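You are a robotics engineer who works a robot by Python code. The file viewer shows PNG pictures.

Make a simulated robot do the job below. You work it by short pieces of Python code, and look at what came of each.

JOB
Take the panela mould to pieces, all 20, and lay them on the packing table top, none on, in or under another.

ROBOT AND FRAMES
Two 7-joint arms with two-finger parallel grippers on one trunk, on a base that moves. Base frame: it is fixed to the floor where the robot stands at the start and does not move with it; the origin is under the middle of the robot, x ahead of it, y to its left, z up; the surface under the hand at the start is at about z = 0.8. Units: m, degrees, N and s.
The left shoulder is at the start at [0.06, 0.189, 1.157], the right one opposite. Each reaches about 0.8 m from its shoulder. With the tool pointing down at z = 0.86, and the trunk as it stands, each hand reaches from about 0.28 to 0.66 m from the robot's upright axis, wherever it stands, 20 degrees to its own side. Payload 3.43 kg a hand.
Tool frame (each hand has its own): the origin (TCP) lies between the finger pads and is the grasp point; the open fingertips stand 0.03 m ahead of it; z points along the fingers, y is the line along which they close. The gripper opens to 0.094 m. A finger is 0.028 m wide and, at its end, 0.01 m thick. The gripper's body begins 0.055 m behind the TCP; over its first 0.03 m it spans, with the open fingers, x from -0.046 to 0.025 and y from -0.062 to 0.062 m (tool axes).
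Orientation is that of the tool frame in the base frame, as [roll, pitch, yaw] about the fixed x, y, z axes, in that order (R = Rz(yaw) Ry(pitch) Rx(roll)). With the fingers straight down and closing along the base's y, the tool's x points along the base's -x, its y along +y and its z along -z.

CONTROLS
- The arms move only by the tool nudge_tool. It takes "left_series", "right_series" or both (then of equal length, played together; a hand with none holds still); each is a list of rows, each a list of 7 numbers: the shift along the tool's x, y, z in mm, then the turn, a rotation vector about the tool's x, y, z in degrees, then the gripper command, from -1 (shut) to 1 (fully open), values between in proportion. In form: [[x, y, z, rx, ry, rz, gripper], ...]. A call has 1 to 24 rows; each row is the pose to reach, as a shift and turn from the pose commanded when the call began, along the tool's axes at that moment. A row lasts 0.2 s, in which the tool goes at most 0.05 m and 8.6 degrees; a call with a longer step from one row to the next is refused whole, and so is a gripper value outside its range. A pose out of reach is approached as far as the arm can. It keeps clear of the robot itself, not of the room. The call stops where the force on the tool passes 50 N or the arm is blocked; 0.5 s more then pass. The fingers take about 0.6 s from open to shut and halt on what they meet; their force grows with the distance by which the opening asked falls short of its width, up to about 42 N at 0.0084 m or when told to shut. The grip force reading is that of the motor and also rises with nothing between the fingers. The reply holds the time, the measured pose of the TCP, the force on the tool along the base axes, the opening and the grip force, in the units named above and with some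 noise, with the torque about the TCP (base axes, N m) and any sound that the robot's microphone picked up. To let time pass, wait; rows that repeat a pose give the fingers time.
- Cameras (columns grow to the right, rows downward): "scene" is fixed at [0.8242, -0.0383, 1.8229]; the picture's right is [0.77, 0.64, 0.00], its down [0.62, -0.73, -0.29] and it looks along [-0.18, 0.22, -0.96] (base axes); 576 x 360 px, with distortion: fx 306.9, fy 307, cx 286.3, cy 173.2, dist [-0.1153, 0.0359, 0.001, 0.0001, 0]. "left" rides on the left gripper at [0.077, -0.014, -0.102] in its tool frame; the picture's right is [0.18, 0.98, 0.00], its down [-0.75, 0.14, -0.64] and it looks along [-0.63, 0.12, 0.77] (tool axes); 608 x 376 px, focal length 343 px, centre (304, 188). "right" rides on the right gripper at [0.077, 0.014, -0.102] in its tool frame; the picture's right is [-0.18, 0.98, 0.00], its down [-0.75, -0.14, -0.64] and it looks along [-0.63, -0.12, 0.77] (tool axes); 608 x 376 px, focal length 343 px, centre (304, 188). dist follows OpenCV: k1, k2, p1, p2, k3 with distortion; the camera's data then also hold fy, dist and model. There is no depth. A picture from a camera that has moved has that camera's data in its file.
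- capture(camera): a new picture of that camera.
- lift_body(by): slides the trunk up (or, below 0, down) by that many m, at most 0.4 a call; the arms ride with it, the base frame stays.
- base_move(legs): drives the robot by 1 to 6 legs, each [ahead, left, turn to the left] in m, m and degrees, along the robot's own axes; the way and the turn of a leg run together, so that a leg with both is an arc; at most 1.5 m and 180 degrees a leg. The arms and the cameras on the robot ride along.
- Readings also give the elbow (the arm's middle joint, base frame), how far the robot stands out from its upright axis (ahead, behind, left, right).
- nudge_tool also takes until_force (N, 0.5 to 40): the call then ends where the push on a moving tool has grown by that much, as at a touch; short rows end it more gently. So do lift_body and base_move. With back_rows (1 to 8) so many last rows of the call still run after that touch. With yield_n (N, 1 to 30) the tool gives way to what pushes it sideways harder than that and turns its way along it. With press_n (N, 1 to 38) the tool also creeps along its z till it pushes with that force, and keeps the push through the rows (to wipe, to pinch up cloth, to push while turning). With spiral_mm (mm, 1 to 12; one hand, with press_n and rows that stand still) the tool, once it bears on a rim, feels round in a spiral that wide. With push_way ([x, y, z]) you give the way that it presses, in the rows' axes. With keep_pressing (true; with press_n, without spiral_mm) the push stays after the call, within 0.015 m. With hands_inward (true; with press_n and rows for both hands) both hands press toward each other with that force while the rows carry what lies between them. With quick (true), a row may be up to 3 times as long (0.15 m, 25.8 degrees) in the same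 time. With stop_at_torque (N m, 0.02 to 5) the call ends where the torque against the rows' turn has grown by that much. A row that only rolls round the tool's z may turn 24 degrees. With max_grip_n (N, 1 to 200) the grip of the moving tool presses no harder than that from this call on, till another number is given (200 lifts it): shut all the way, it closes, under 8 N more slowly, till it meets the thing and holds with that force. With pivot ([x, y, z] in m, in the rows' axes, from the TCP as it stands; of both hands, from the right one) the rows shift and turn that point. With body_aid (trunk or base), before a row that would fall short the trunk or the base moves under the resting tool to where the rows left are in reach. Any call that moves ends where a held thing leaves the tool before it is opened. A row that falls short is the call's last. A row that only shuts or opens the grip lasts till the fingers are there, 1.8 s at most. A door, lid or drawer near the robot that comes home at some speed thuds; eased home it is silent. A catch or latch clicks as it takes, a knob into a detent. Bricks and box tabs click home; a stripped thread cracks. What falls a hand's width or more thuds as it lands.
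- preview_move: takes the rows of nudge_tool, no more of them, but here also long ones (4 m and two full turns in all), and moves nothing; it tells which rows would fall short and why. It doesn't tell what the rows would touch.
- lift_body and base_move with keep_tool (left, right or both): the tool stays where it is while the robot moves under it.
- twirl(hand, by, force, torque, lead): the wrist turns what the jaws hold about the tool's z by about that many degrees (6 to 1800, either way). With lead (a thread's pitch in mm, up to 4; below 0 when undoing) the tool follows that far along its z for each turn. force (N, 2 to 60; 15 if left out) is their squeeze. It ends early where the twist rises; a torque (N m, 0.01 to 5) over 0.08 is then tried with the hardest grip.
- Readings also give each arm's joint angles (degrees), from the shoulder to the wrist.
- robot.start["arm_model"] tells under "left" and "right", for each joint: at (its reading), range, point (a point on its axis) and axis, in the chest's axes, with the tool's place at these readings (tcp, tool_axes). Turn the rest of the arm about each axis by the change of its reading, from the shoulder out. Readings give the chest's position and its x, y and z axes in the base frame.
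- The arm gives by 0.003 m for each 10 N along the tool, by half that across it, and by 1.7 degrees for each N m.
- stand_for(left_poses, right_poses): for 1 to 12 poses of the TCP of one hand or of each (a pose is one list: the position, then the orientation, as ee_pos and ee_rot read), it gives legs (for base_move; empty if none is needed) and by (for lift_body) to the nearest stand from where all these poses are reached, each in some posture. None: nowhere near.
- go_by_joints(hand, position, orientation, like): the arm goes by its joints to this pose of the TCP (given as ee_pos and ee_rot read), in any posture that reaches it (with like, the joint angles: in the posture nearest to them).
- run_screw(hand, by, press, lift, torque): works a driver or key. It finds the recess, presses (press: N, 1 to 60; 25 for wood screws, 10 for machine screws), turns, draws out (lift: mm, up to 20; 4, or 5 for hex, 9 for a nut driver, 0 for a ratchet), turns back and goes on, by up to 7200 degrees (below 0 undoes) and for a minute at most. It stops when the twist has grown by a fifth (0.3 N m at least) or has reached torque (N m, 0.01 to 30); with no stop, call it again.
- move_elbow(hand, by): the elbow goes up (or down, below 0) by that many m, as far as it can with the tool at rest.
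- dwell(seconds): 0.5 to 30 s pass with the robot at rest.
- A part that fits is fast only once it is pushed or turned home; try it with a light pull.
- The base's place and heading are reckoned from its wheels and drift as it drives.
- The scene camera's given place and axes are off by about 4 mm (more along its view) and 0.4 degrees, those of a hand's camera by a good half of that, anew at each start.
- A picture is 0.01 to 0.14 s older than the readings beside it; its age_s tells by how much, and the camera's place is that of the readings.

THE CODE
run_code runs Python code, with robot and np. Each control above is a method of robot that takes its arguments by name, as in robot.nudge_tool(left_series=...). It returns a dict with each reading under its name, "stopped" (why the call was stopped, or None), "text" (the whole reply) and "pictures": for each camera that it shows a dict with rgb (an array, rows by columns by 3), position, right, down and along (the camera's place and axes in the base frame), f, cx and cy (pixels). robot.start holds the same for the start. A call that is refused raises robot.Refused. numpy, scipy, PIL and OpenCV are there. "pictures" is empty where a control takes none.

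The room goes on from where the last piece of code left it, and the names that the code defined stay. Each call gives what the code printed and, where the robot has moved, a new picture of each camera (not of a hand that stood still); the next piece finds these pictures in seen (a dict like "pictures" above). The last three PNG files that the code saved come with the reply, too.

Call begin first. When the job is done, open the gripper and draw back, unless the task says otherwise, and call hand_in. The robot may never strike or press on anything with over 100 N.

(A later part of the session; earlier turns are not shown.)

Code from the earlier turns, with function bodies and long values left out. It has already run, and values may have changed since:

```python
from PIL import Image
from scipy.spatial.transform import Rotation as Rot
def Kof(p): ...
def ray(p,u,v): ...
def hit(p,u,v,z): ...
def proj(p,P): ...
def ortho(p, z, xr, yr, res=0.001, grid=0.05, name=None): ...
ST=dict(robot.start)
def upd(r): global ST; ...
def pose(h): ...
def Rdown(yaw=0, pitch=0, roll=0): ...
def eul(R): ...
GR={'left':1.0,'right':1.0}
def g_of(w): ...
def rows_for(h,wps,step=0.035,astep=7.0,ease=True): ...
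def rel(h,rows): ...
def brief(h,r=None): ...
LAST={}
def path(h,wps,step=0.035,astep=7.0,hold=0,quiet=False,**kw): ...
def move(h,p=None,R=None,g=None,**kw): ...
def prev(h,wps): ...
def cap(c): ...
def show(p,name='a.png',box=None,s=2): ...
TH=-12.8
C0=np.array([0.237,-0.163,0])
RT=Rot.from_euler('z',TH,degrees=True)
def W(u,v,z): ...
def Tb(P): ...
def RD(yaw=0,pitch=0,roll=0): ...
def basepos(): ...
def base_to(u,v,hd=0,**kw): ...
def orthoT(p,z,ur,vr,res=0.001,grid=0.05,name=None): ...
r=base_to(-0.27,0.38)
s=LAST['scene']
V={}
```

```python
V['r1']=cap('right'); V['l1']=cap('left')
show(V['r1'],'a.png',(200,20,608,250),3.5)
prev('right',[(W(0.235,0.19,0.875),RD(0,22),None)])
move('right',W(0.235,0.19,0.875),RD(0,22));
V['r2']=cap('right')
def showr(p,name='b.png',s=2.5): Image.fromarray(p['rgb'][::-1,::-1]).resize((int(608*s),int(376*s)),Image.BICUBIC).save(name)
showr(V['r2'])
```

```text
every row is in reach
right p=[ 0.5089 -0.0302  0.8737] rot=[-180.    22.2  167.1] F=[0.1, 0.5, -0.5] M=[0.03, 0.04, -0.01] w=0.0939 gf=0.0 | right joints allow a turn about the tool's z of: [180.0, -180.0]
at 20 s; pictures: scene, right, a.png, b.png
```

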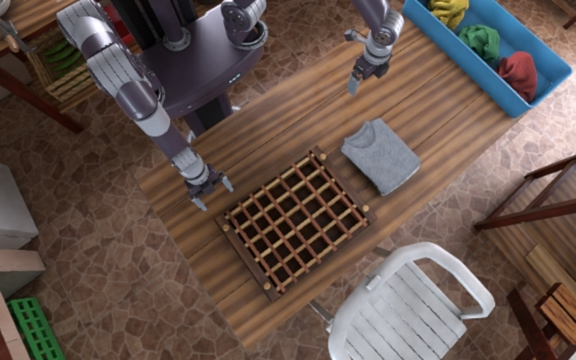

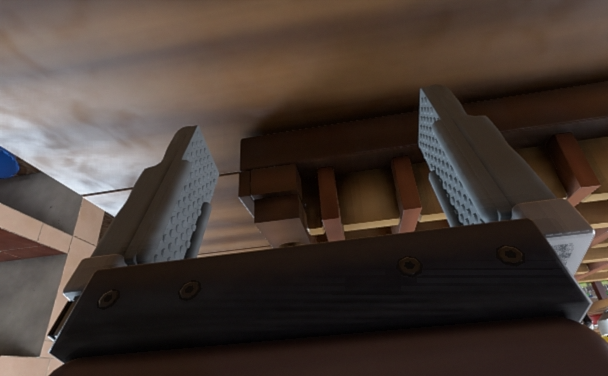

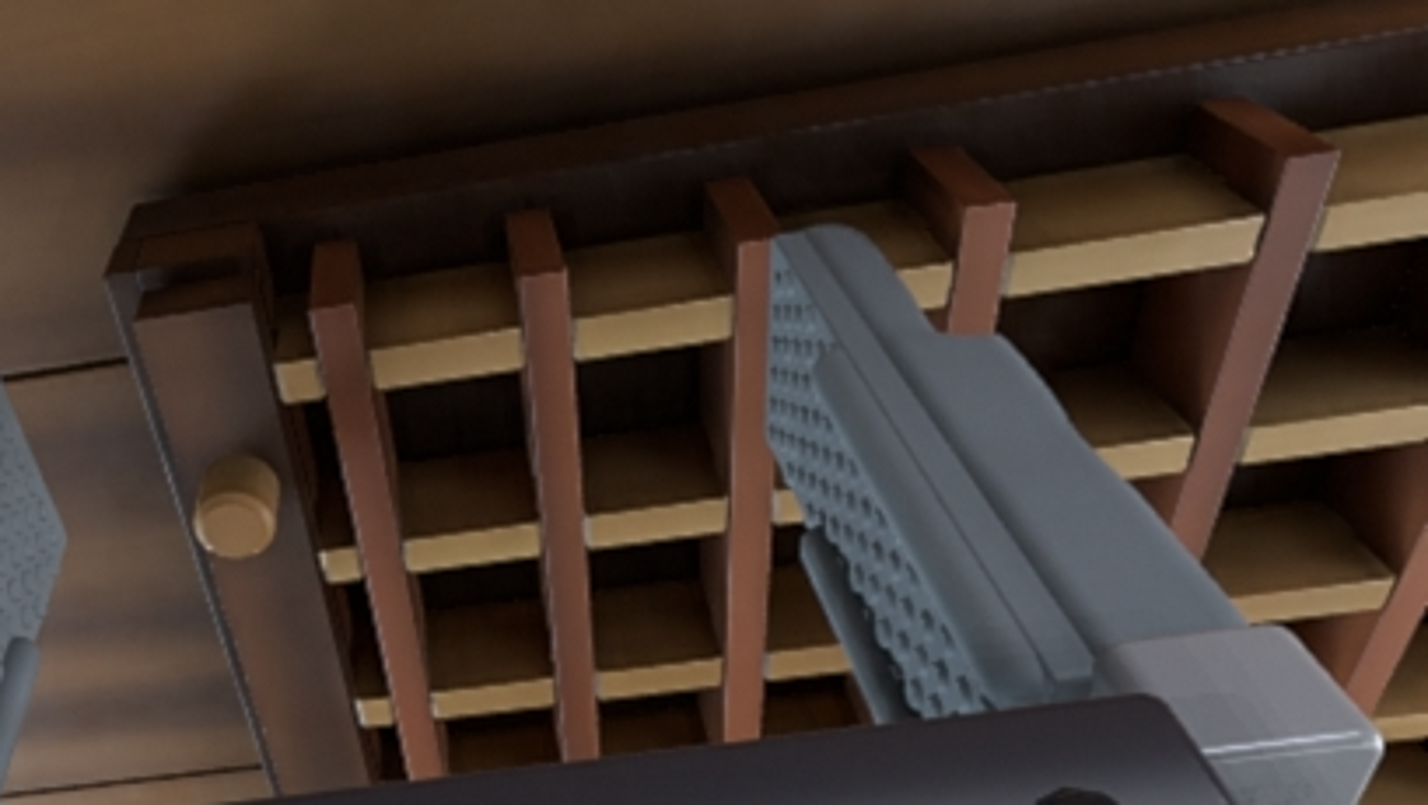

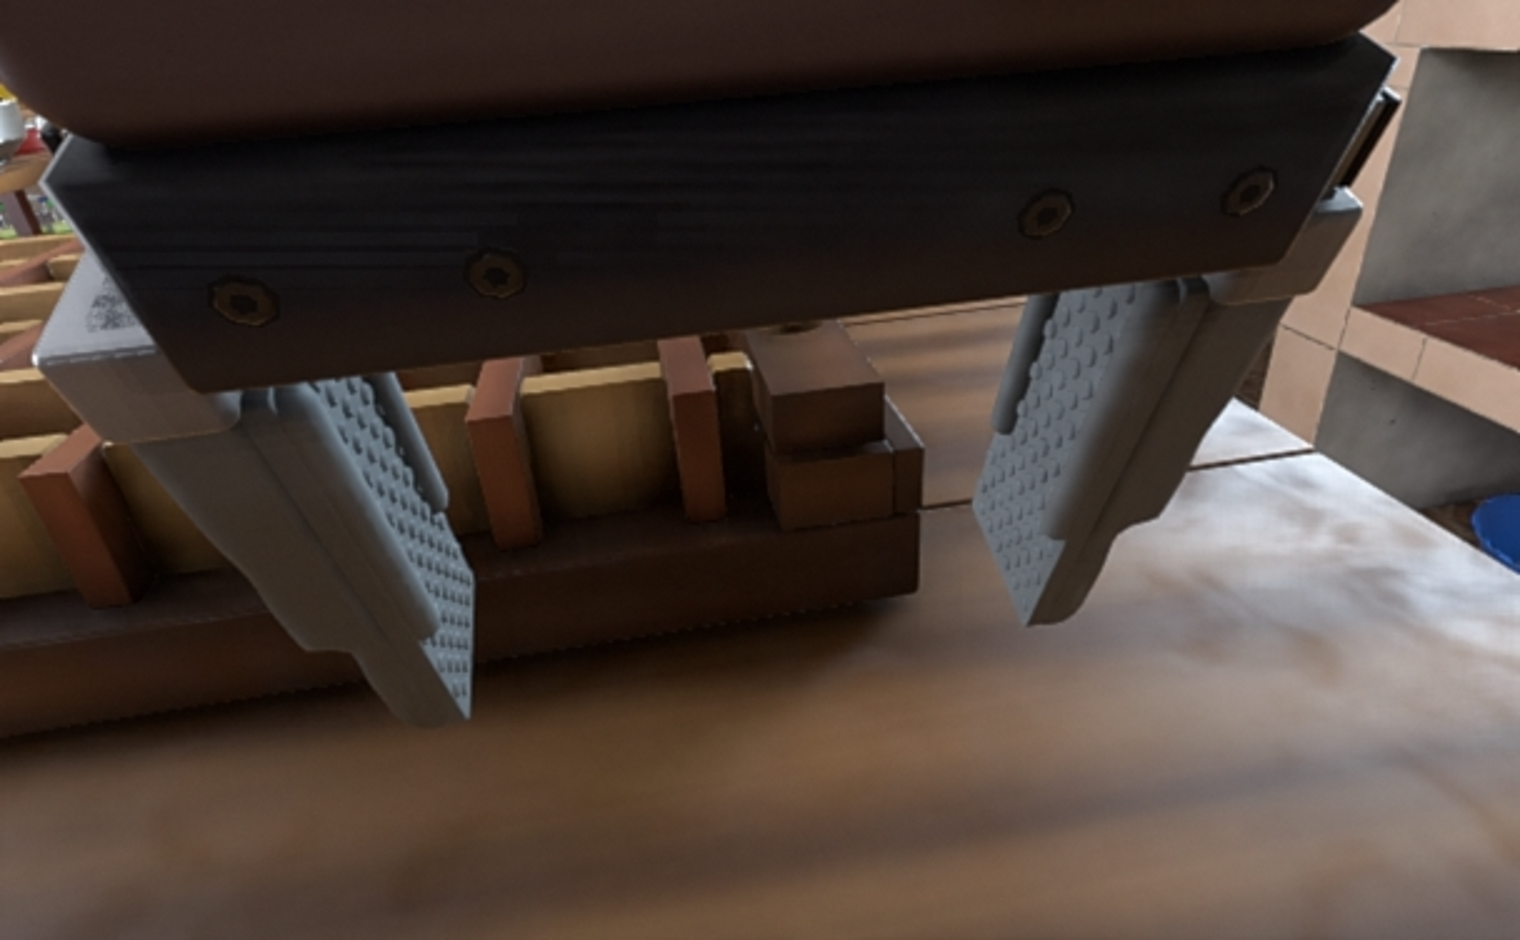

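```python
def tri(obs):
    A=np.zeros((3,3));b=np.zeros(3);rs=[]
    for p,u,v in obs:
        o,d=ray(p,u,v);M=np.eye(3)-np.outer(d,d);A+=M;b+=M@o;rs.append((o,M))
    X=np.linalg.solve(A,b); return Tb(X),max(np.linalg.norm(M@(X-o)) for o,M in rs)
c1=lambda x,y:(V['r1'],200+x/3.5,20+y/3.5)
c2=lambda x,y:(V['r2'],608-x/2.5,376-y/2.5)
for n,a,b in [('bar top outer',(135,320),(883,382)),('bar top inner',(252,305),(770,397)),('red1 top o',(309,308),(715,391)),('red1 top i',(350,303),(672,397)),
 ('red1 bot o',(317,243),(724,517)),('red1 bot i',(357,240),(686,521)),('red2 top o',(522,276),(511,415)),('red2 top i',(566,271),(467,420)),('red2 bot o',(507,215),(541,541)),
 ('wall top',(106,274),(923,445)),('base top',(122,237),(918,511)),('base bot',(137,205),(918,590)),('pale top end',(277,362),(749,367)),('red4 top o',(960,207),(68,470)),('red4 top i',(1014,203),(20,478))]:
    print(n,tri([c1(*a),c2(*b)]))
move('right',W(0.31,0.2,0.97),RD(0,0)); V['r3']=cap('right')
move('right',W(0.36,0.075,0.95),RD(70,10)); V['r4']=cap('right')
show(V['r3'],'a.png',s=2.5); showr(V['r4'])
```

```text
bar top outer (array([0.3024, 0.1515, 0.8621]), np.float64(0.0003755266923541257))
bar top inner (array([0.3038, 0.1776, 0.8615]), np.float64(0.0002732812545243084))
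red1 top o (array([0.3056, 0.1899, 0.864 ]), np.float64(0.0003810371855491398))
red1 top i (array([0.3061, 0.1992, 0.8637]), np.float64(5.2258733223374486e-05))
red1 bot o (array([0.3055, 0.1907, 0.8308]), np.float64(0.00029126249817888305))
red1 bot i (array([0.3065, 0.2001, 0.8306]), np.float64(0.0003856471924316884))
red2 top o (array([0.3064, 0.2356, 0.8642]), np.float64(0.0006687413535704279))
red2 top i (array([0.3069, 0.245 , 0.8642]), np.float64(0.000511207152540362))
red2 bot o (array([0.3068, 0.2353, 0.8308]), np.float64(0.0007232762327950109))
wall top (array([0.2971, 0.1438, 0.8473]), np.float64(0.0006360512837026036))
base top (array([0.2959, 0.1451, 0.8302]), np.float64(0.0006804809416158723))
base bot (array([0.2981, 0.1441, 0.805 ]), np.float64(0.0008800020822867809))
pale top end (array([0.317 , 0.1802, 0.8642]), np.float64(0.0003681267185688871))
red4 top o (array([0.3069, 0.3254, 0.8647]), np.float64(0.00016639306316504053))
red4 top i (array([0.3087, 0.3364, 0.8636]), np.float64(9.1969668390265e-05))
right p=[ 0.5847 -0.0377  0.9693] rot=[180.    0.  167.3] F=[-1.4, 0.2, -0.1] M=[0.01, -0.04, -0.02] w=0.0939 gf=0.0 | right joints allow a turn about the tool's z of: [170.0, -170.0]
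right p=[ 0.6039 -0.1708  0.9512] rot=[ 179.8   10.  -122.9] F=[0.7, 1.1, -0.2] M=[-0.02, -0.01, 0.01] w=0.0939 gf=0.2 | right joints allow a turn about the tool's z of: [270.0, -70.0]
at 24 s; pictures: scene, right, a.png, b.png
```

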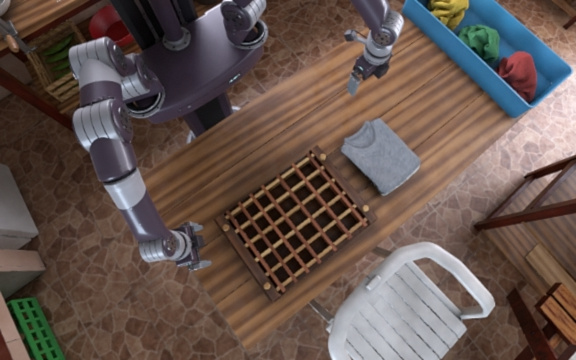

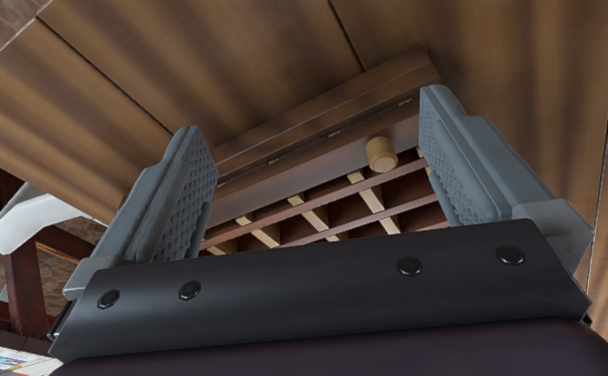

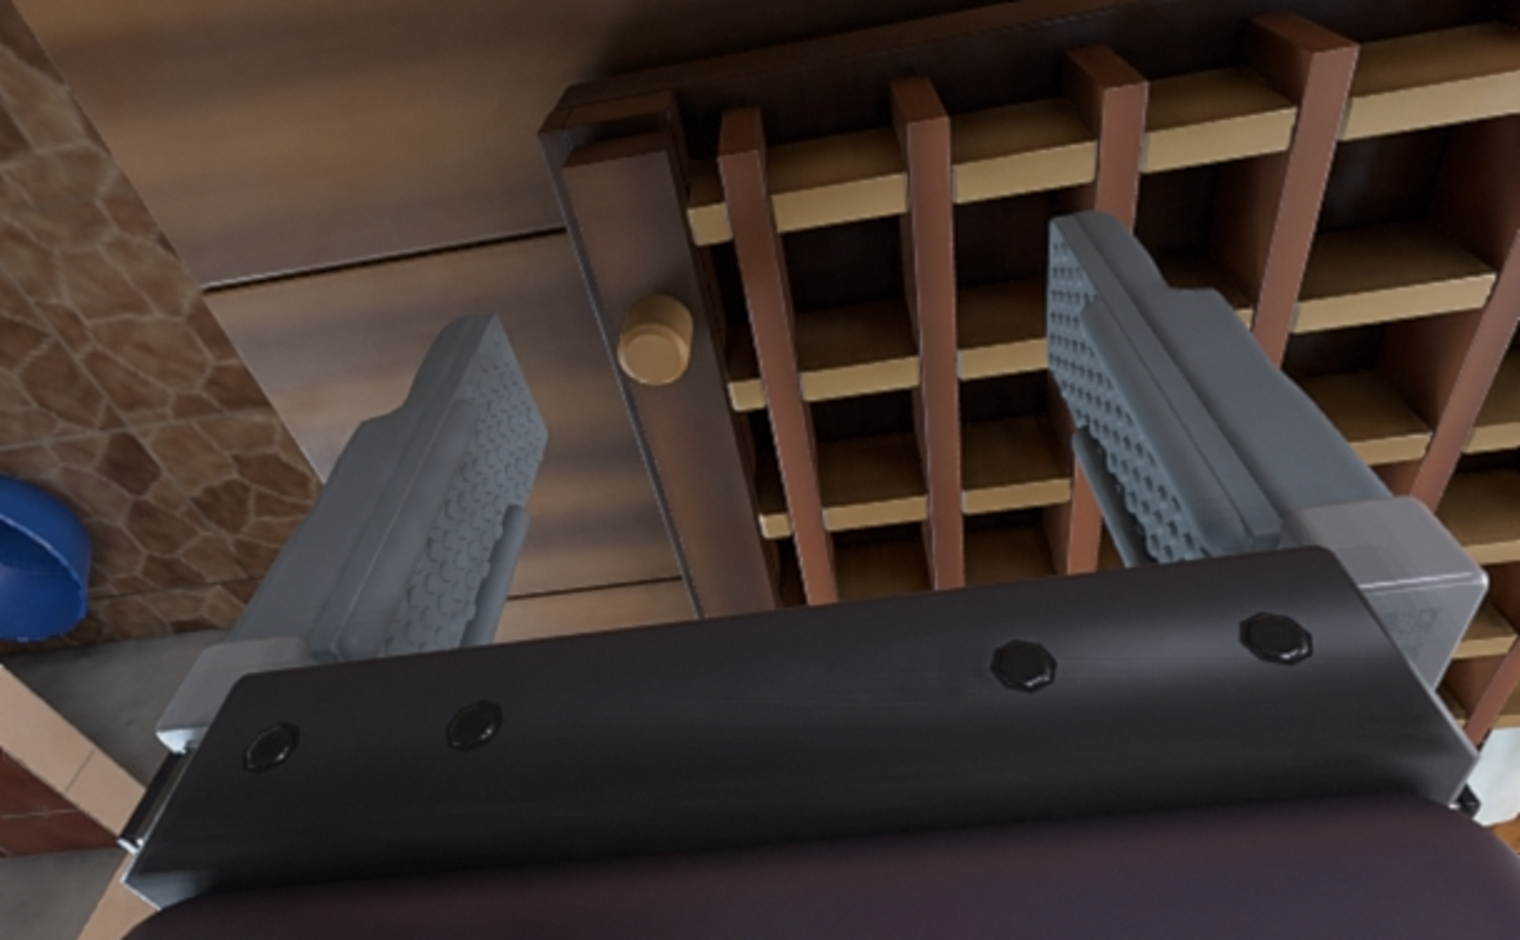

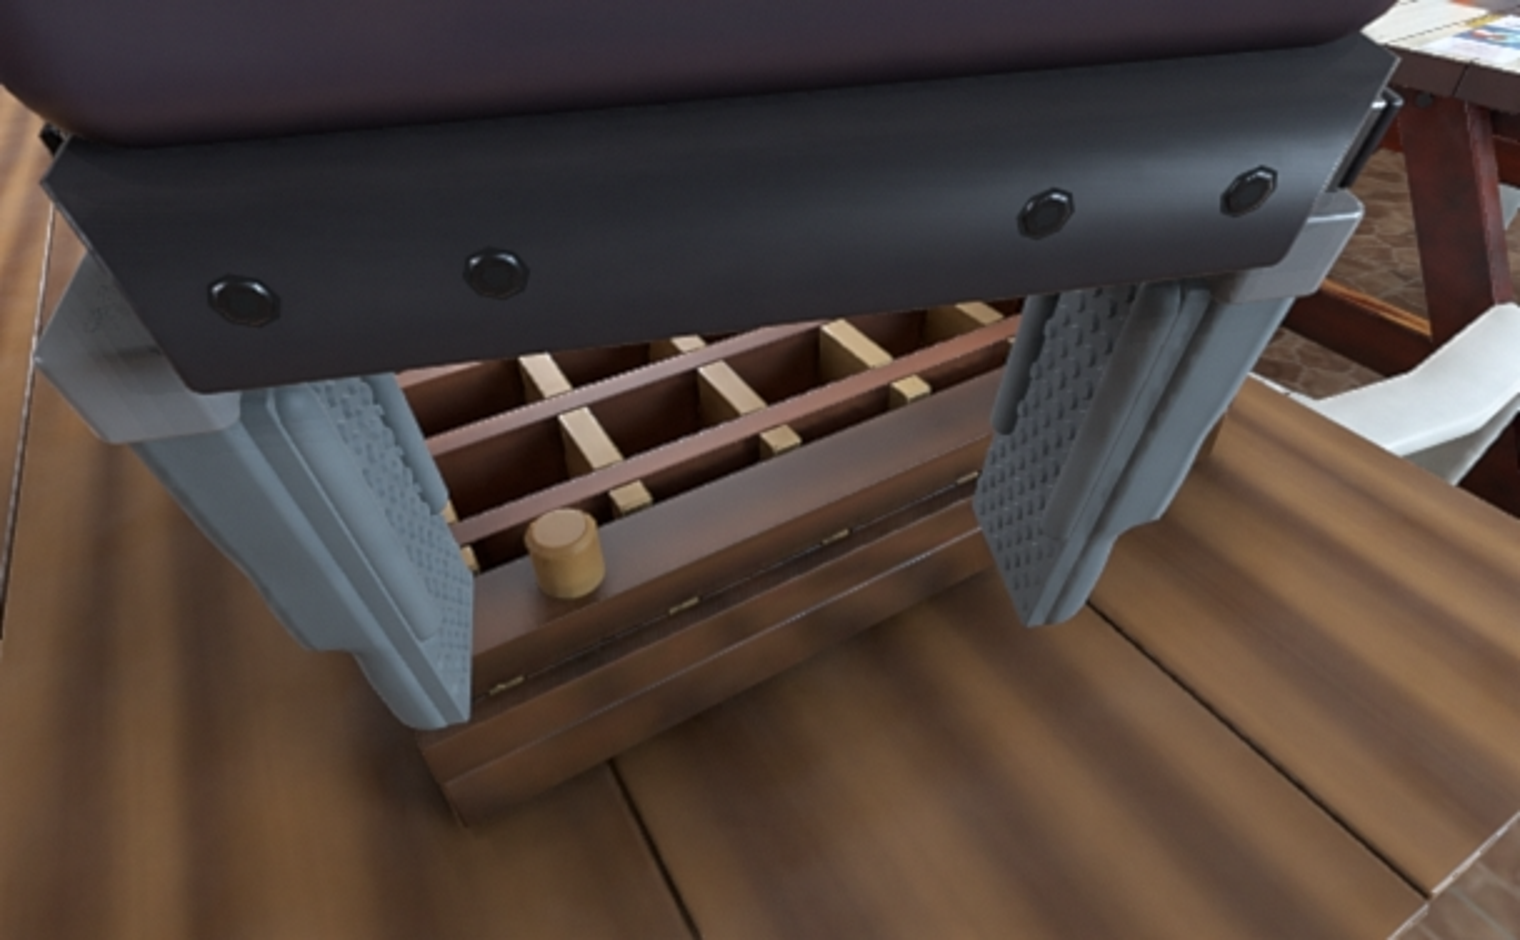

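```python
def tp(h): return Tb(pose(h)[0])
path('right',[(W(0.3,0.07,0.95),RD(0,0),-1),(W(0.22,0.08,0.86),RD(0,0),-1)],max_grip_n=20);
r=move('right',W(0.22,0.08,0.82),step=0.003,until_force=3); print(tp('right'))
V['rt']=cap('right'); show(V['rt'],'a.png',s=2)
move('right',W(0.22,0.08,0.9));
```

```text
right p=[ 0.4681 -0.1337  0.8594] rot=[-179.9   -0.1  167.2] F=[0.2, -0.6, -0.3] M=[-0.03, -0.01, 0.03] w=0.0338 gf=0.0 | right joints allow a turn about the tool's z of: [190.0, -150.0]
right p=[ 0.47   -0.1333  0.8303] rot=[180.    0.  167.2] F=[0.1, 0.7, 0.2] M=[-0.01, 0.0, 0.02] w=0.0000 gf=25.5 STOP:stopped in row 12 (right hand): the force on the tool changed by as much as was asked; the commanded pose now lies on the row's line, as far along as the tool got | right joints allow a turn about the tool's z of: [190.0, -150.0] ; stopped in row 12 (right hand): the force on the tool changed by as much as was asked; the commanded pose now lies on the row's line, as far along as the tool got
[0.2206 0.0806 0.8303]
right p=[ 0.4706 -0.1331  0.8983] rot=[-179.9    0.1  167.2] F=[-0.1, -0.5, -0.4] M=[0.01, -0.02, 0.0] w=0.0000 gf=24.3 | right joints allow a turn about the tool's z of: [190.0, -150.0]
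at 31 s; pictures: scene, right, a.png
```

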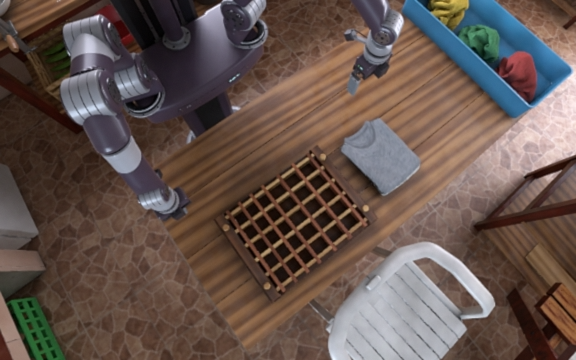

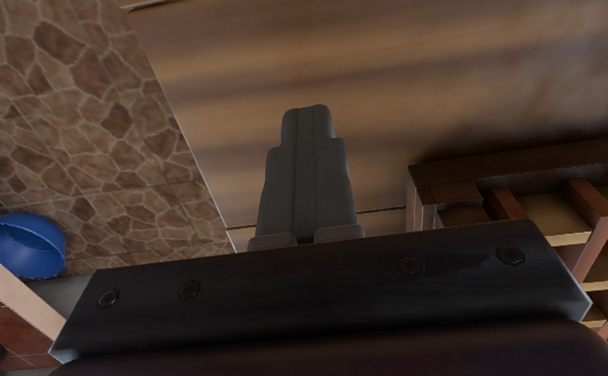

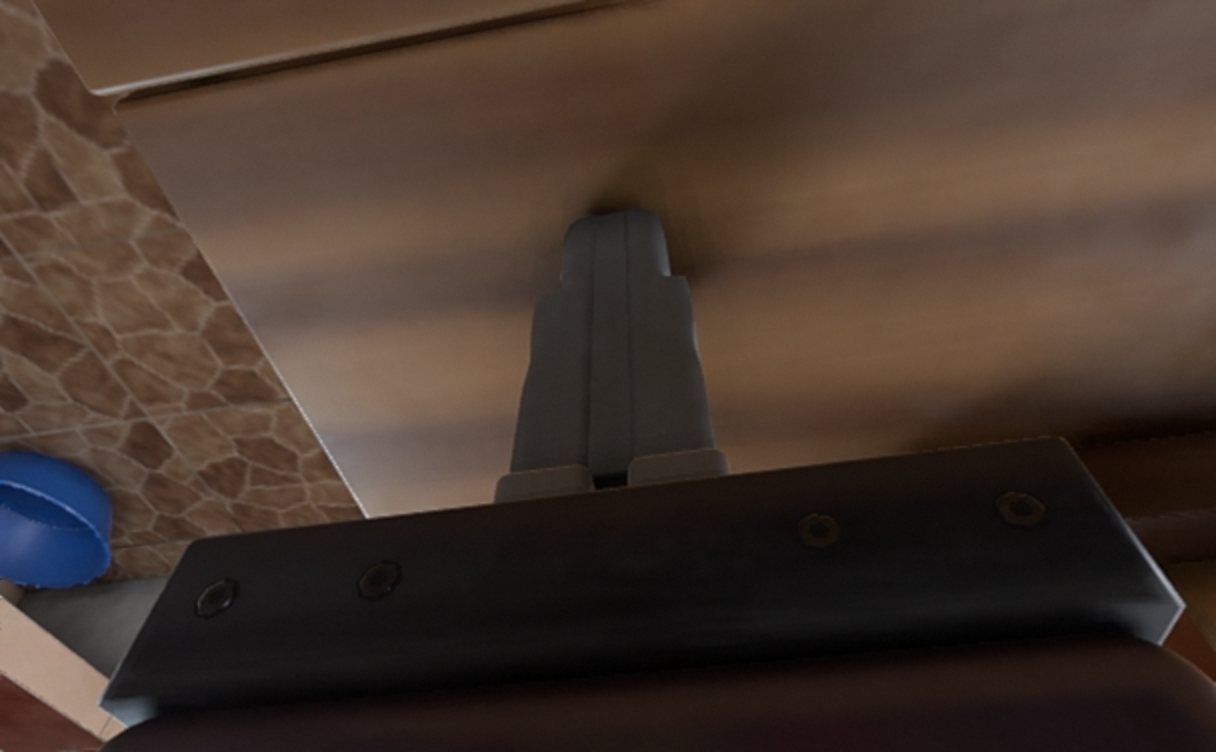

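```python
def toolcam(h,p):
    P,R=pose(h); q=dict(p); q['position']=R.inv().apply(p['position']-P)
    for k in('right','down','along'): q[k]=R.inv().apply(p[k])
    return q
move('right',g=1,hold=4)
pr=cap('right'); pl=cap('left')
tr=toolcam('right',pr); tl=toolcam('left',pl)
for t in (tr,tl):
    print({k:t[k] for k in('position','right','down','along')})
    print(proj(t,[(x,y,0.03) for y in(-0.047,0.047) for x in (0.014,-0.014)]))
def crop(p,box,s): 
    im=p['rgb'][box[1]:box[3],box[0]:box[2]]; return np.array(Image.fromarray(im).resize((im.shape[1]*s,im.shape[0]*s),Image.BICUBIC))
Image.fromarray(np.hstack([crop(pr,(150,70,250,220),6),crop(pr,(390,70,490,220),6)])).save('a.png')
Image.fromarray(np.hstack([crop(pl,(120,70,220,220),6),crop(pl,(360,70,460,220),6)])).save('b.png')
```

```text
right p=[ 0.4713 -0.1325  0.8982] rot=[-179.9   -0.1  167.2] F=[-0.5, -0.3, 1.2] M=[0.02, -0.03, 0.03] w=0.0938 gf=0.1 | right joints allow a turn about the tool's z of: [190.0, -150.0]
{'position': array([ 0.0779,  0.0147, -0.1027]), 'right': array([-0.1849,  0.9828,  0.0003]), 'down': array([-0.7525, -0.1413, -0.6433]), 'along': array([-0.6321, -0.1191,  0.7657])}
[[191.9735 122.397 ]
 [214.4755 172.6248]
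 [412.3385  84.0795]
 [411.4305 142.2677]]
{'position': array([ 0.077 , -0.0144, -0.1017]), 'right': array([ 0.1852,  0.9827, -0.0011]), 'down': array([-0.7522,  0.1411, -0.6436]), 'along': array([-0.6323,  0.12  ,  0.7654])}
[[193.9233  82.6891]
 [195.0232 141.5547]
 [416.4459 121.4639]
 [393.6974 172.1813]]
at 33 s; pictures: scene, right, a.png, b.png
```

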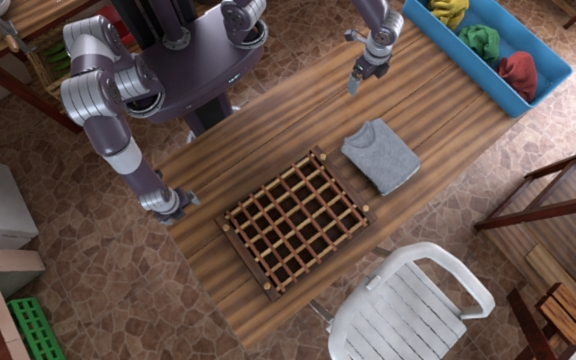

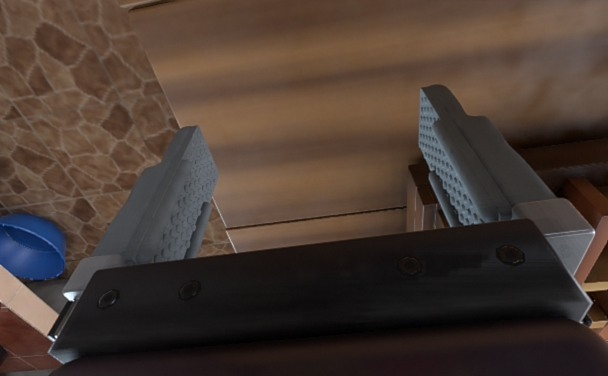

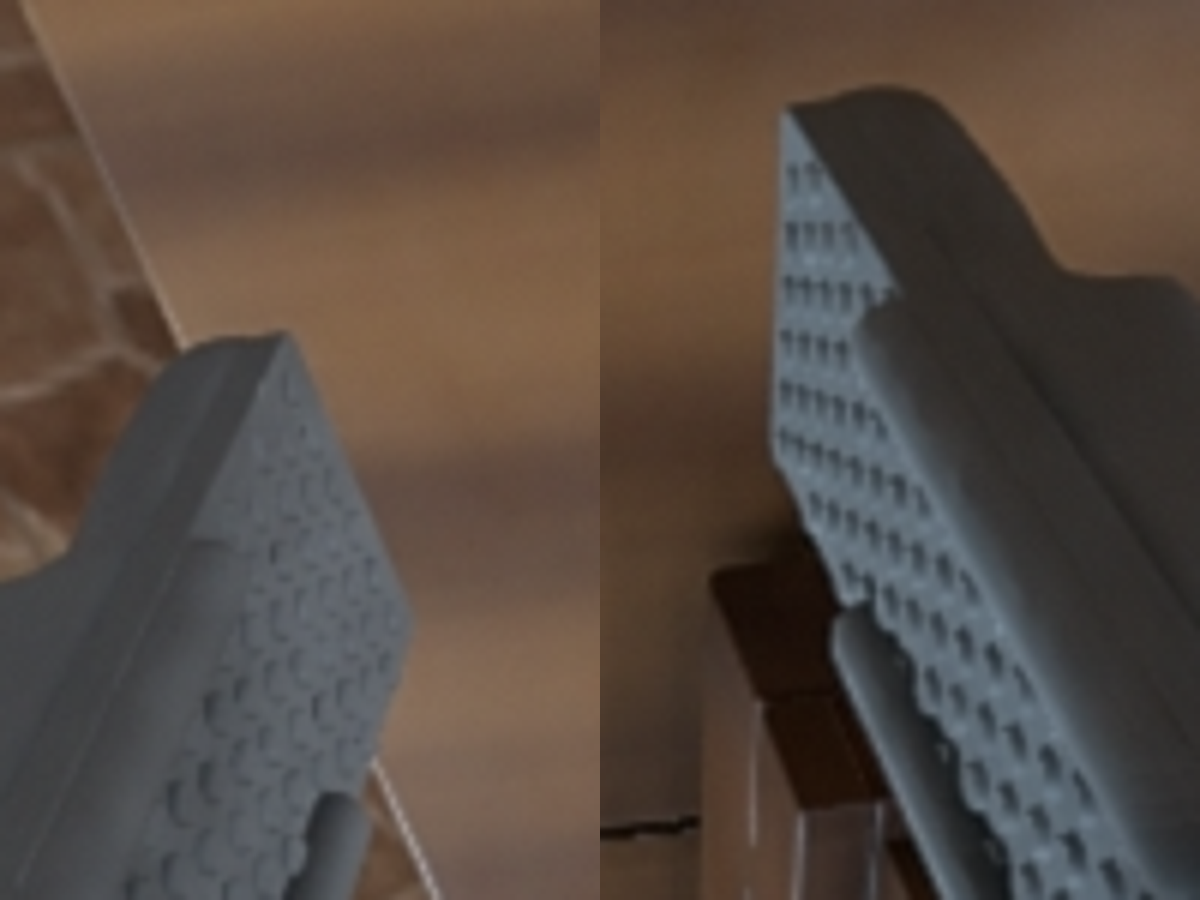

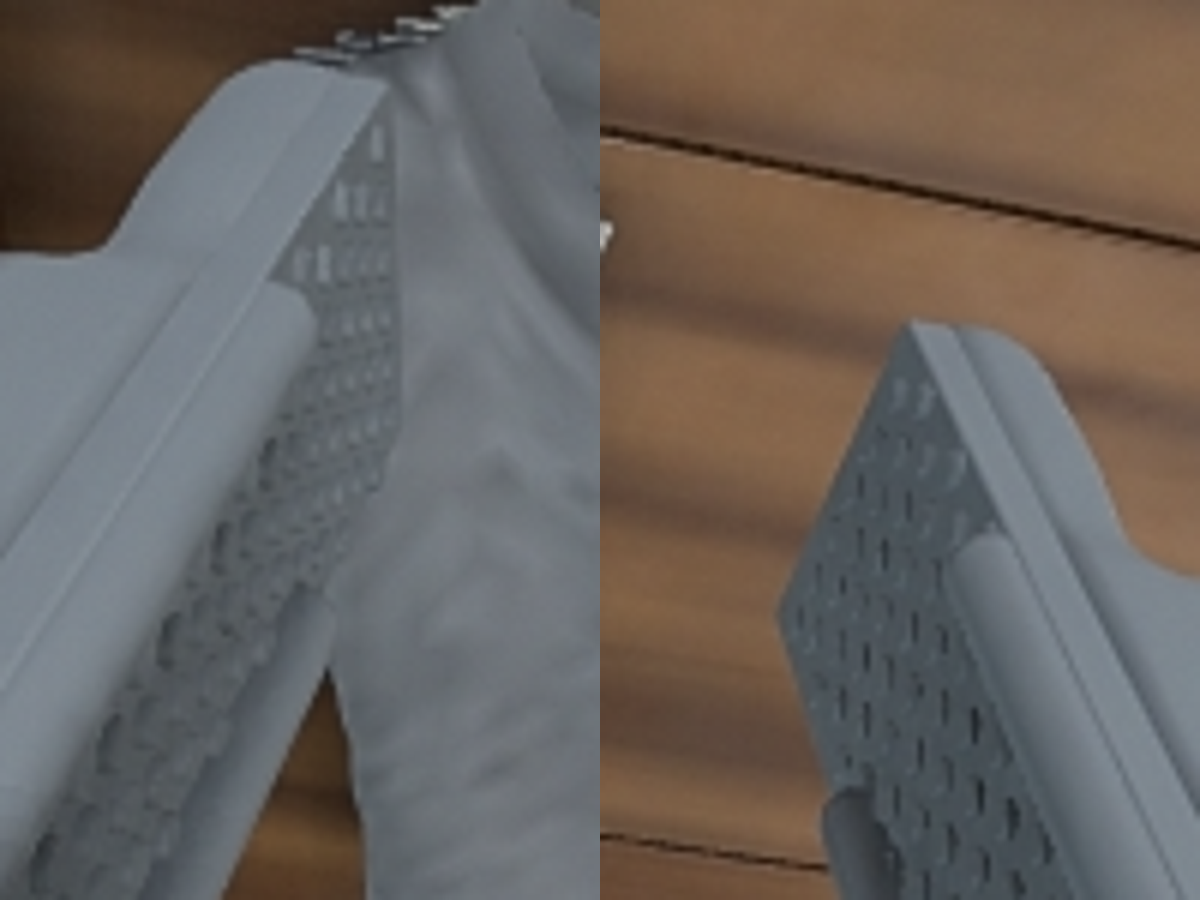

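```python
from scipy.optimize import least_squares
NOM={'right':dict(pos=np.array([0.077,0.0142,-0.102]),M=np.array([tr['right'],tr['down'],tr['along']])),
     'left':dict(pos=np.array([0.077,-0.0142,-0.102]),M=np.array([tl['right'],tl['down'],tl['along']]))}
Mr=np.array([[-0.185,0.9827,0],[-0.7523,-0.1414,-0.6434],[-0.6323,-0.1191,0.7655]]); U,_,Vt=np.linalg.svd(Mr); NOM['right']['M']=U@Vt
NOM['left']['M']=NOM['right']['M']*np.array([[-1,1,-1],[1,-1,1],[1,-1,1]])
CAL={'right':np.zeros(6),'left':np.zeros(6)}
def fix(p,h,x=None):
    x=CAL[h] if x is None else x
    Mw=np.array([p['right'],p['down'],p['along']]); Rt=Mw.T@NOM[h]['M']  # tool->world
    q=dict(p); q['position']=p['position']+Rt@x[:3]
    M2=(Rt@Rot.from_rotvec(x[3:]).as_matrix()@NOM[h]['M'].T).T
    q['right'],q['down'],q['along']=M2; q['toolR']=Rt; q['toolP']=p['position']-Rt@NOM[h]['pos']; return q
def nomcam(h): 
    M=NOM[h]['M']; return dict(position=NOM[h]['pos'],right=M[0],down=M[1],along=M[2],f=343.1,cx=304.,cy=188.)
FO={'right':[(197.8,125.2),(218.7,173.5),(420.7,87.5),(418.7,146)],'left':[(185,83.7),(186.7,143),(412,123.2),(389.5,172.5)]}
c3=lambda x,y:(V['r3'],x/2.5,y/2.5)
c4=lambda x,y:(V['r4'],608-x/2.5,376-y/2.5)
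tracks=[[c1(135,320),c2(883,382),c3(563,168)],[c1(252,305),c2(770,397),c3(667,150)],[c1(309,308),c2(715,391),c3(717,157)],[c1(350,303),c2(672,397),c3(758,150)],
 [c1(317,243),c2(724,517),c3(721,112)],[c1(522,276),c2(511,415),c3(905,124)],[c1(566,271),c2(467,420),c3(949,117)],[c1(106,274),c2(923,445),c3(537,134),c4(420,750)][:3],
 [c1(137,205),c2(918,590),c3(568,87),c4(463,826)],[c1(960,207),c2(68,470),c3(1306,53)][:0],
 [c1(235,519),c3(652,352),c4(560,529)],[c1(326,584),c3(735,412),c4(619,513)],[c1(362,727),c3(765,539),c4(772,456)]]
tracks=[t for t in tracks if t]
X0=np.array([W(*tri(t)[0]) for t in tracks])
def res(x,h='right',usetr=True):
    c=x[:6]; hw,fx,fz=x[6:9]; o=[]
    q=fix(nomcam(h),h,c)
    o+=list(((proj(q,[(xx,y,fz) for y in(-hw,hw) for xx in (fx,-fx)])-np.array(FO[h]))/0.7).ravel())
    o+=list(c[:3]/0.0025)+list(c[3:]/0.004)+[(hw-0.047)/0.0006,(fx-0.014)/0.0006,(fz-0.03)/0.0007]
    if usetr:
        for t,X in zip(tracks,x[9:].reshape(-1,3)):
            for p_,u,v in t: o+=list((proj(fix(p_,h,c),X)[0]-[u,v])/1.2)
    return np.array(o)
so=least_squares(res,np.r_[np.zeros(6),0.047,0.014,0.03,X0.ravel()],loss='soft_l1',x_scale=0.001)
print(so.x[:9]); print(Tb(so.x[9:].reshape(-1,3))); print(np.round(so.fun,1))
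CAL['right']=so.x[:6]
sl=least_squares(lambda x:res(x,'left',False),np.r_[np.zeros(6),0.047,0.014,0.03],x_scale=0.001); print(sl.x,np.round(sl.fun,1)); CAL['left']=sl.x[:6]
```

```text
[ 0.0019 -0.0018  0.0007  0.0047  0.0007 -0.0028  0.0472  0.0138  0.0299]
[[0.3009 0.1492 0.861 ]
 [0.3016 0.1754 0.8606]
 [0.3043 0.1874 0.8625]
 [0.3046 0.1971 0.8622]
 [0.3041 0.1879 0.8293]
 [0.3047 0.2329 0.8627]
 [0.305  0.2426 0.8627]
 [0.296  0.141  0.8459]
 [0.2972 0.1413 0.8035]
 [0.3477 0.1614 0.8763]
 [0.3728 0.1778 0.8711]
 [0.4251 0.1772 0.87  ]]
[-0.4 -0.2  0.5  1.5 -0.2  0.2 -0.1 -1.4  0.7 -0.7  0.3  1.2  0.2 -0.7  0.4 -0.4 -0.1  0.  -0.   0.1 -0.  -0.1  0.   0.  -0.5 -0.   0.1  0.   0.3 -0.1  0.3
 -0.1 -0.   0.2 -0.2  0.6 -0.  -0.2  0.  -0.2 -0.  -0.3  0.3 -0.5  0.1  1.1 -0.3 -1.   0.3  0.  -0.1  0.6 -0.2 -0.4  0.   0.4 -0.1 -0.1  0.1 -0.4  0.3  0.2
 -0.1 -0.  -0.2 -0.4  0.5  0.8 -0.   0.2  0.5  0.7 -1.2 -0.   0.8  0.6  0.7  0.9 -3.2 -0.1 -0.7 -0.3 -0.8 -0.9  9.1 -0.3 -0.9 -0.1 -0.7 -0.7  8.3]
[ 0.0001  0.0024  0.0017 -0.0024  0.0002  0.0005  0.0474  0.0138  0.0299] [-0.2  0.2  0.5 -0.8 -0.3 -0.5  0.2  1.1  0.1  1.   0.7 -0.6  0.   0.1  0.6 -0.3 -0.2]
at 33 s; pictures: none, as the robot has not moved
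```

```python
tracks=tracks[:-2]; X0=X0[:-2]
so=least_squares(res,np.r_[np.zeros(6),0.047,0.014,0.03,X0.ravel()],loss='soft_l1',x_scale=0.001)
print(so.x[:9]); print(Tb(so.x[9:].reshape(-1,3))); CAL['right']=so.x[:6]
def cap(c):
    p=robot.capture(camera=c)['pictures'][c]
    if c!='scene': p=fix(p,c)
    LAST[c]=p; return p
move('right',W(0.24,0.12,1.0),quiet=True)
base_to(-0.05,0.38,until_force=15)
move('right',W(0.36,0.2,1.0),RD(0,-8)); V['a']=cap('right')
move('right',W(0.52,0.2,1.0),RD(0,-8)); V['b']=cap('right')
Image.fromarray(np.hstack([orthoT(V['a'],0.8615,(0.28,0.62),(0.12,0.45),res=0.0004,grid=0.02),orthoT(V['b'],0.8615,(0.28,0.62),(0.12,0.45),res=0.0004,grid=0.02)])).save('a.png')
```

```text
[ 0.0021 -0.0022  0.0005  0.003  -0.0002 -0.0055  0.0473  0.0138  0.0299]
[[0.3011 0.1493 0.8611]
 [0.3017 0.1756 0.8607]
 [0.3044 0.1876 0.8626]
 [0.3047 0.1973 0.8624]
 [0.3042 0.1881 0.8294]
 [0.3047 0.2331 0.8628]
 [0.305  0.2429 0.8628]
 [0.2962 0.1412 0.846 ]
 [0.2972 0.1415 0.8037]
 [0.3476 0.1618 0.8768]]
base (array([-0.0486,  0.3776]), 0.3000000000000007) stop None
right p=[ 0.6322 -0.0471  0.9991] rot=[180.   -7.7 167.3] F=[0.7, 0.1, 0.0] M=[0.01, -0.02, 0.0] w=0.0938 gf=0.1 | right joints allow a turn about the tool's z of: [170.0, -170.0]
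right p=[ 0.7176 -0.0668  1.0006] rot=[-179.9   -8.4  167.3] F=[0.1, -0.1, -0.3] M=[0.01, 0.01, 0.02] w=0.0938 gf=0.1 | right hand out of reach, approached as far as the arm can: row 3 (row 3: joint 6 at its end (1 is at the shoulder); short by 0.007 m and 0.0 degrees) ; right joints allow a turn about the tool's z of: [170.0, -170.0]
at 39 s; pictures: scene, right, left, a.png
```

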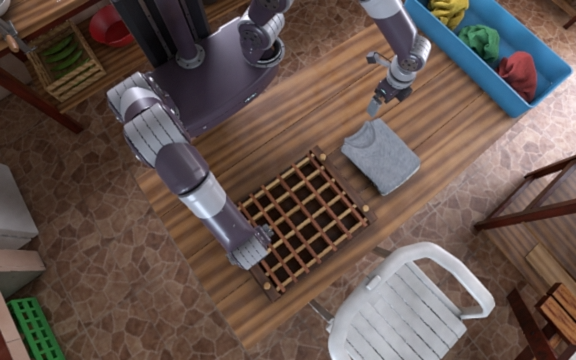

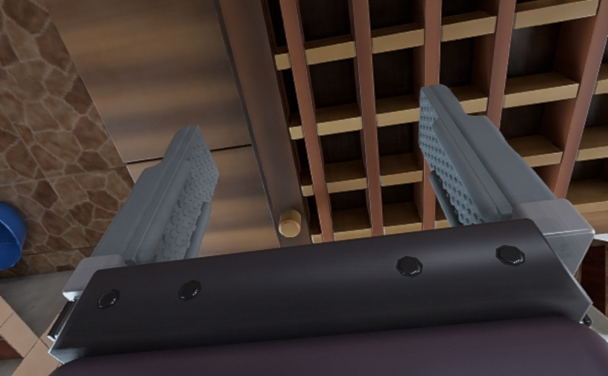

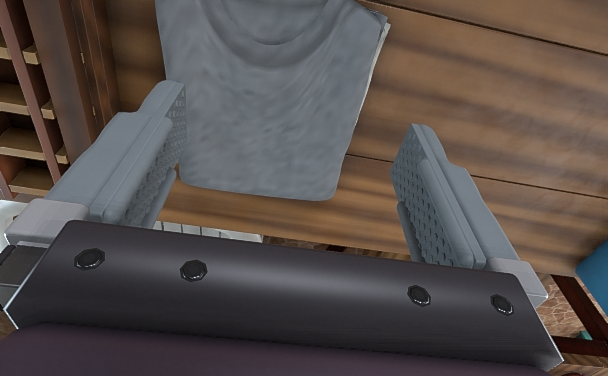

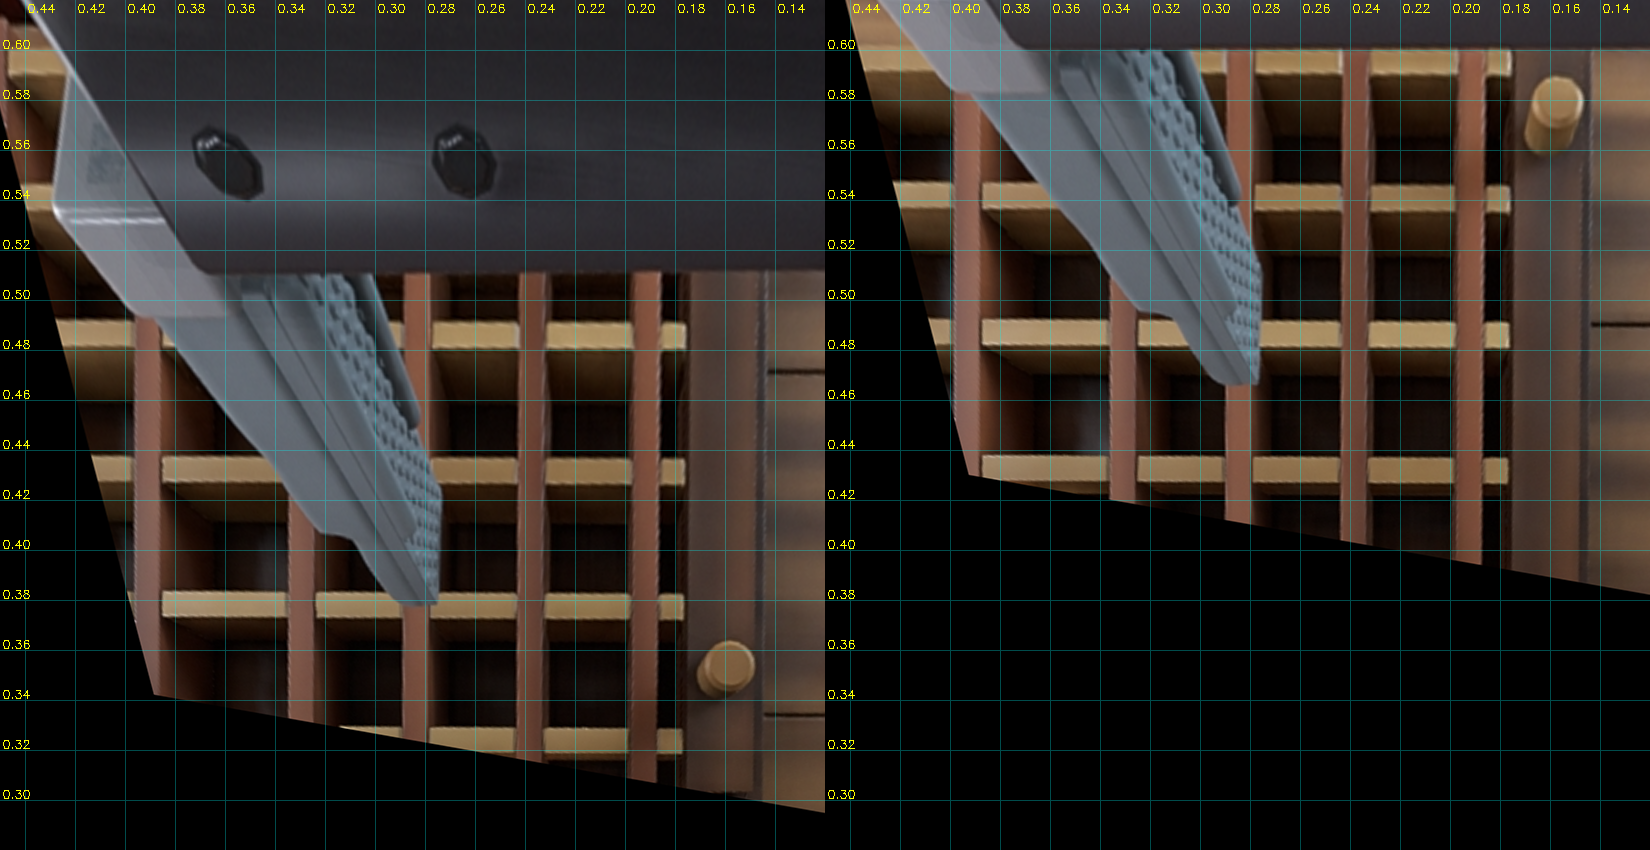

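```python
move('right',W(0.42,0.162,0.93),RD(0,0),-1,hold=3,max_grip_n=20)
move('right',W(0.42,0.162,0.90),quiet=True)
move('right',W(0.42,0.162,0.88),step=0.002,until_force=2); print(tp('right'))
move('right',W(0.42,0.162,0.925),quiet=True)
move('right',W(0.349,0.162,0.925),g=g_of(0.04),hold=3)
move('right',W(0.349,0.162,0.896),step=0.005,until_force=4,hold=1); print(tp('right'))
p=cap('right'); show(p,'a.png',(180,20,440,260),4)
```

```text
right p=[ 0.6845 -0.0977  0.9301] rot=[179.9   0.2 167.4] F=[-0.4, -0.2, 0.1] M=[-0.02, 0.02, -0.02] w=0.0620 gf=0.8 | right joints allow a turn about the tool's z of: [170.0, -160.0]
right p=[ 0.6818 -0.1005  0.8933] rot=[179.9  -0.1 167.4] F=[-0.2, -0.5, -0.1] M=[0.0, -0.03, 0.03] w=0.0102 gf=0.1 STOP:stopped in row 5 (right hand): the force on the tool changed by as much as was asked; the commanded pose now lies on the row's line, as far along as the tool got | right joints allow a turn about the tool's z of: [170.0, -160.0] ; stopped in row 5 (right hand): the force on the tool changed by as much as was asked; the commanded pose now lies on the row's line, as far along as the tool got
[0.4199 0.1595 0.8933]
right p=[ 0.6118 -0.0815  0.9225] rot=[179.9   0.2 167.3] F=[0.4, 0.4, -0.1] M=[-0.01, -0.02, -0.03] w=0.0399 gf=0.1 | right joints allow a turn about the tool's z of: [170.0, -160.0]
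right p=[ 0.6131 -0.0822  0.8966] rot=[179.9   0.1 167.4] F=[0.8, 0.5, 1.0] M=[0.05, 0.01, 0.01] w=0.0399 gf=0.1 | right joints allow a turn about the tool's z of: [170.0, -160.0]
[0.3489 0.1621 0.8966]
at 47 s; pictures: scene, right, a.png
```

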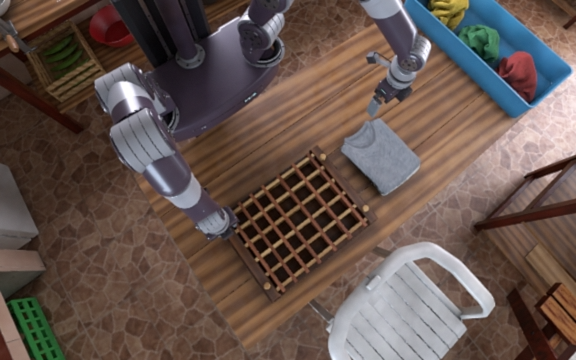

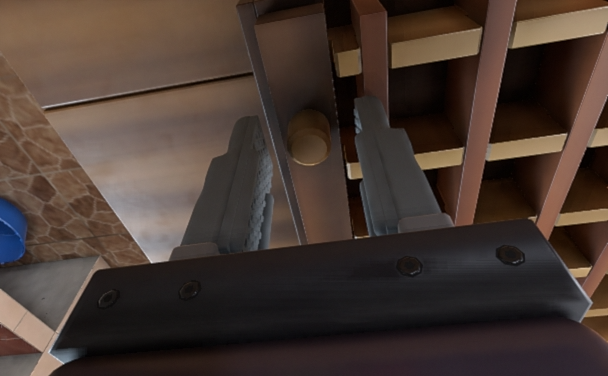

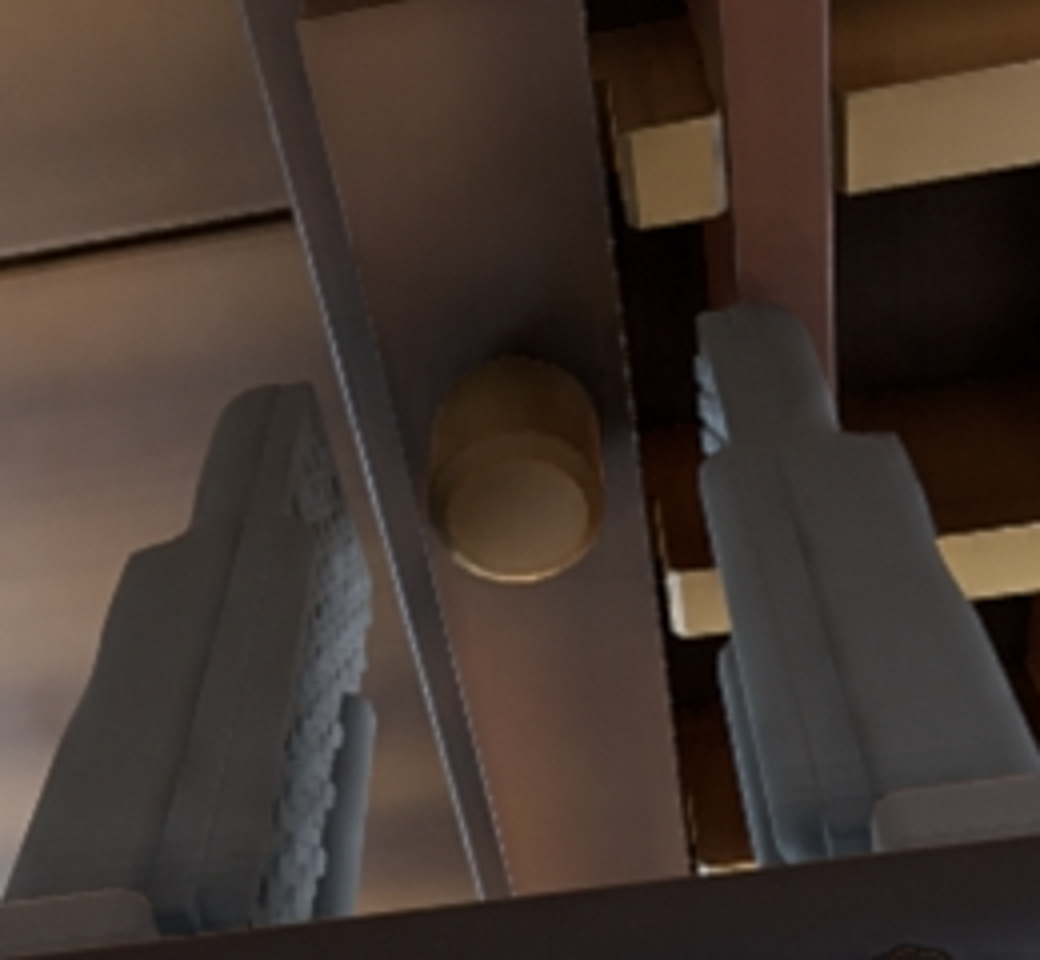

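```python
print(Tb(hit(p,309.3,148.3,0.877)),Tb(hit(p,309.3,148.3,0.879)),Tb(hit(p,309.3,127.5,0.861)))
def grip(h,g,**kw):
    r=upd(robot.nudge_tool(**{h+'_series':[[0,0,0,0,0,0,float(g)]]},**kw)); GR[h]=g; brief(h,r); return r
def dw(t=0.5):
    r=upd(robot.dwell(seconds=t)); return r
def shift(h,d,step=0.003,hold=0,**kw):
    # d in table axes, relative to the commanded pose
    p0,R0=pose(h); return move(h,p0+RT.apply(d),step=step,hold=hold,**kw)
_b=brief
def brief(h,r=None):
    R=pose(h)[1]; e=(RD().inv()*R); 
    s='%s T=%s F=%s M=%s w=%.4f gf=%.1f'%(h,tp(h),np.round(RT.inv().apply(ST[h+'_ft_force']),1),np.round(RT.inv().apply(ST[h+'_moment']),2),ST[h+'_grip_width'],ST[h+'_grasp_force'])
    if r is not None:
        if r.get('stopped'): s+=' STOP:'+str(r['stopped'])[:110]
        known=('time','left_','right_','trunk','robot x','stands','chest','stopped in row','right joints allow','left joints allow')
        ex=[l for l in r['text'].split('\n') if not l.startswith(known)]
        if ex: s+=' | '+' ; '.join(ex)
    print(s)
move('right',W(0.349,0.1615,0.8955),g=g_of(0.028),hold=2)
move('right',W(0.349,0.1615,0.8945),hold=1)
grip('right',-1,max_grip_n=40); dw(); brief('right')
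shift('right',(0,0,0.008),step=0.001,until_force=12,hold=2)
p=cap('right'); show(p,'a.png',(180,20,440,260),4)
```

```text
[0.3499 0.162  0.877 ] [0.3486 0.1622 0.879 ] [0.3492 0.1623 0.861 ]
right T=[0.3501 0.1597 0.8964] F=[-0.2  0.5 -0.2] M=[-0.02  0.03 -0.02] w=0.0279 gf=0.1
right T=[0.3486 0.1603 0.8948] F=[-0.7 -0.2 -0.7] M=[-0.   -0.04 -0.02] w=0.0279 gf=0.1
right T=[0.3493 0.1607 0.8947] F=[ 0.7 -2.7  0. ] M=[-0.11 -0.02  0.03] w=0.0171 gf=41.9
right T=[0.3493 0.1607 0.8947] F=[ 1.6 -2.4 -0.6] M=[-0.09 -0.04 -0.02] w=0.0171 gf=42.2
right T=[0.3486 0.1617 0.8998] F=[-0.7 -1.6 -9.3] M=[-0.11  0.04  0.  ] w=0.0171 gf=42.2
at 52 s; pictures: scene, right, a.png
```

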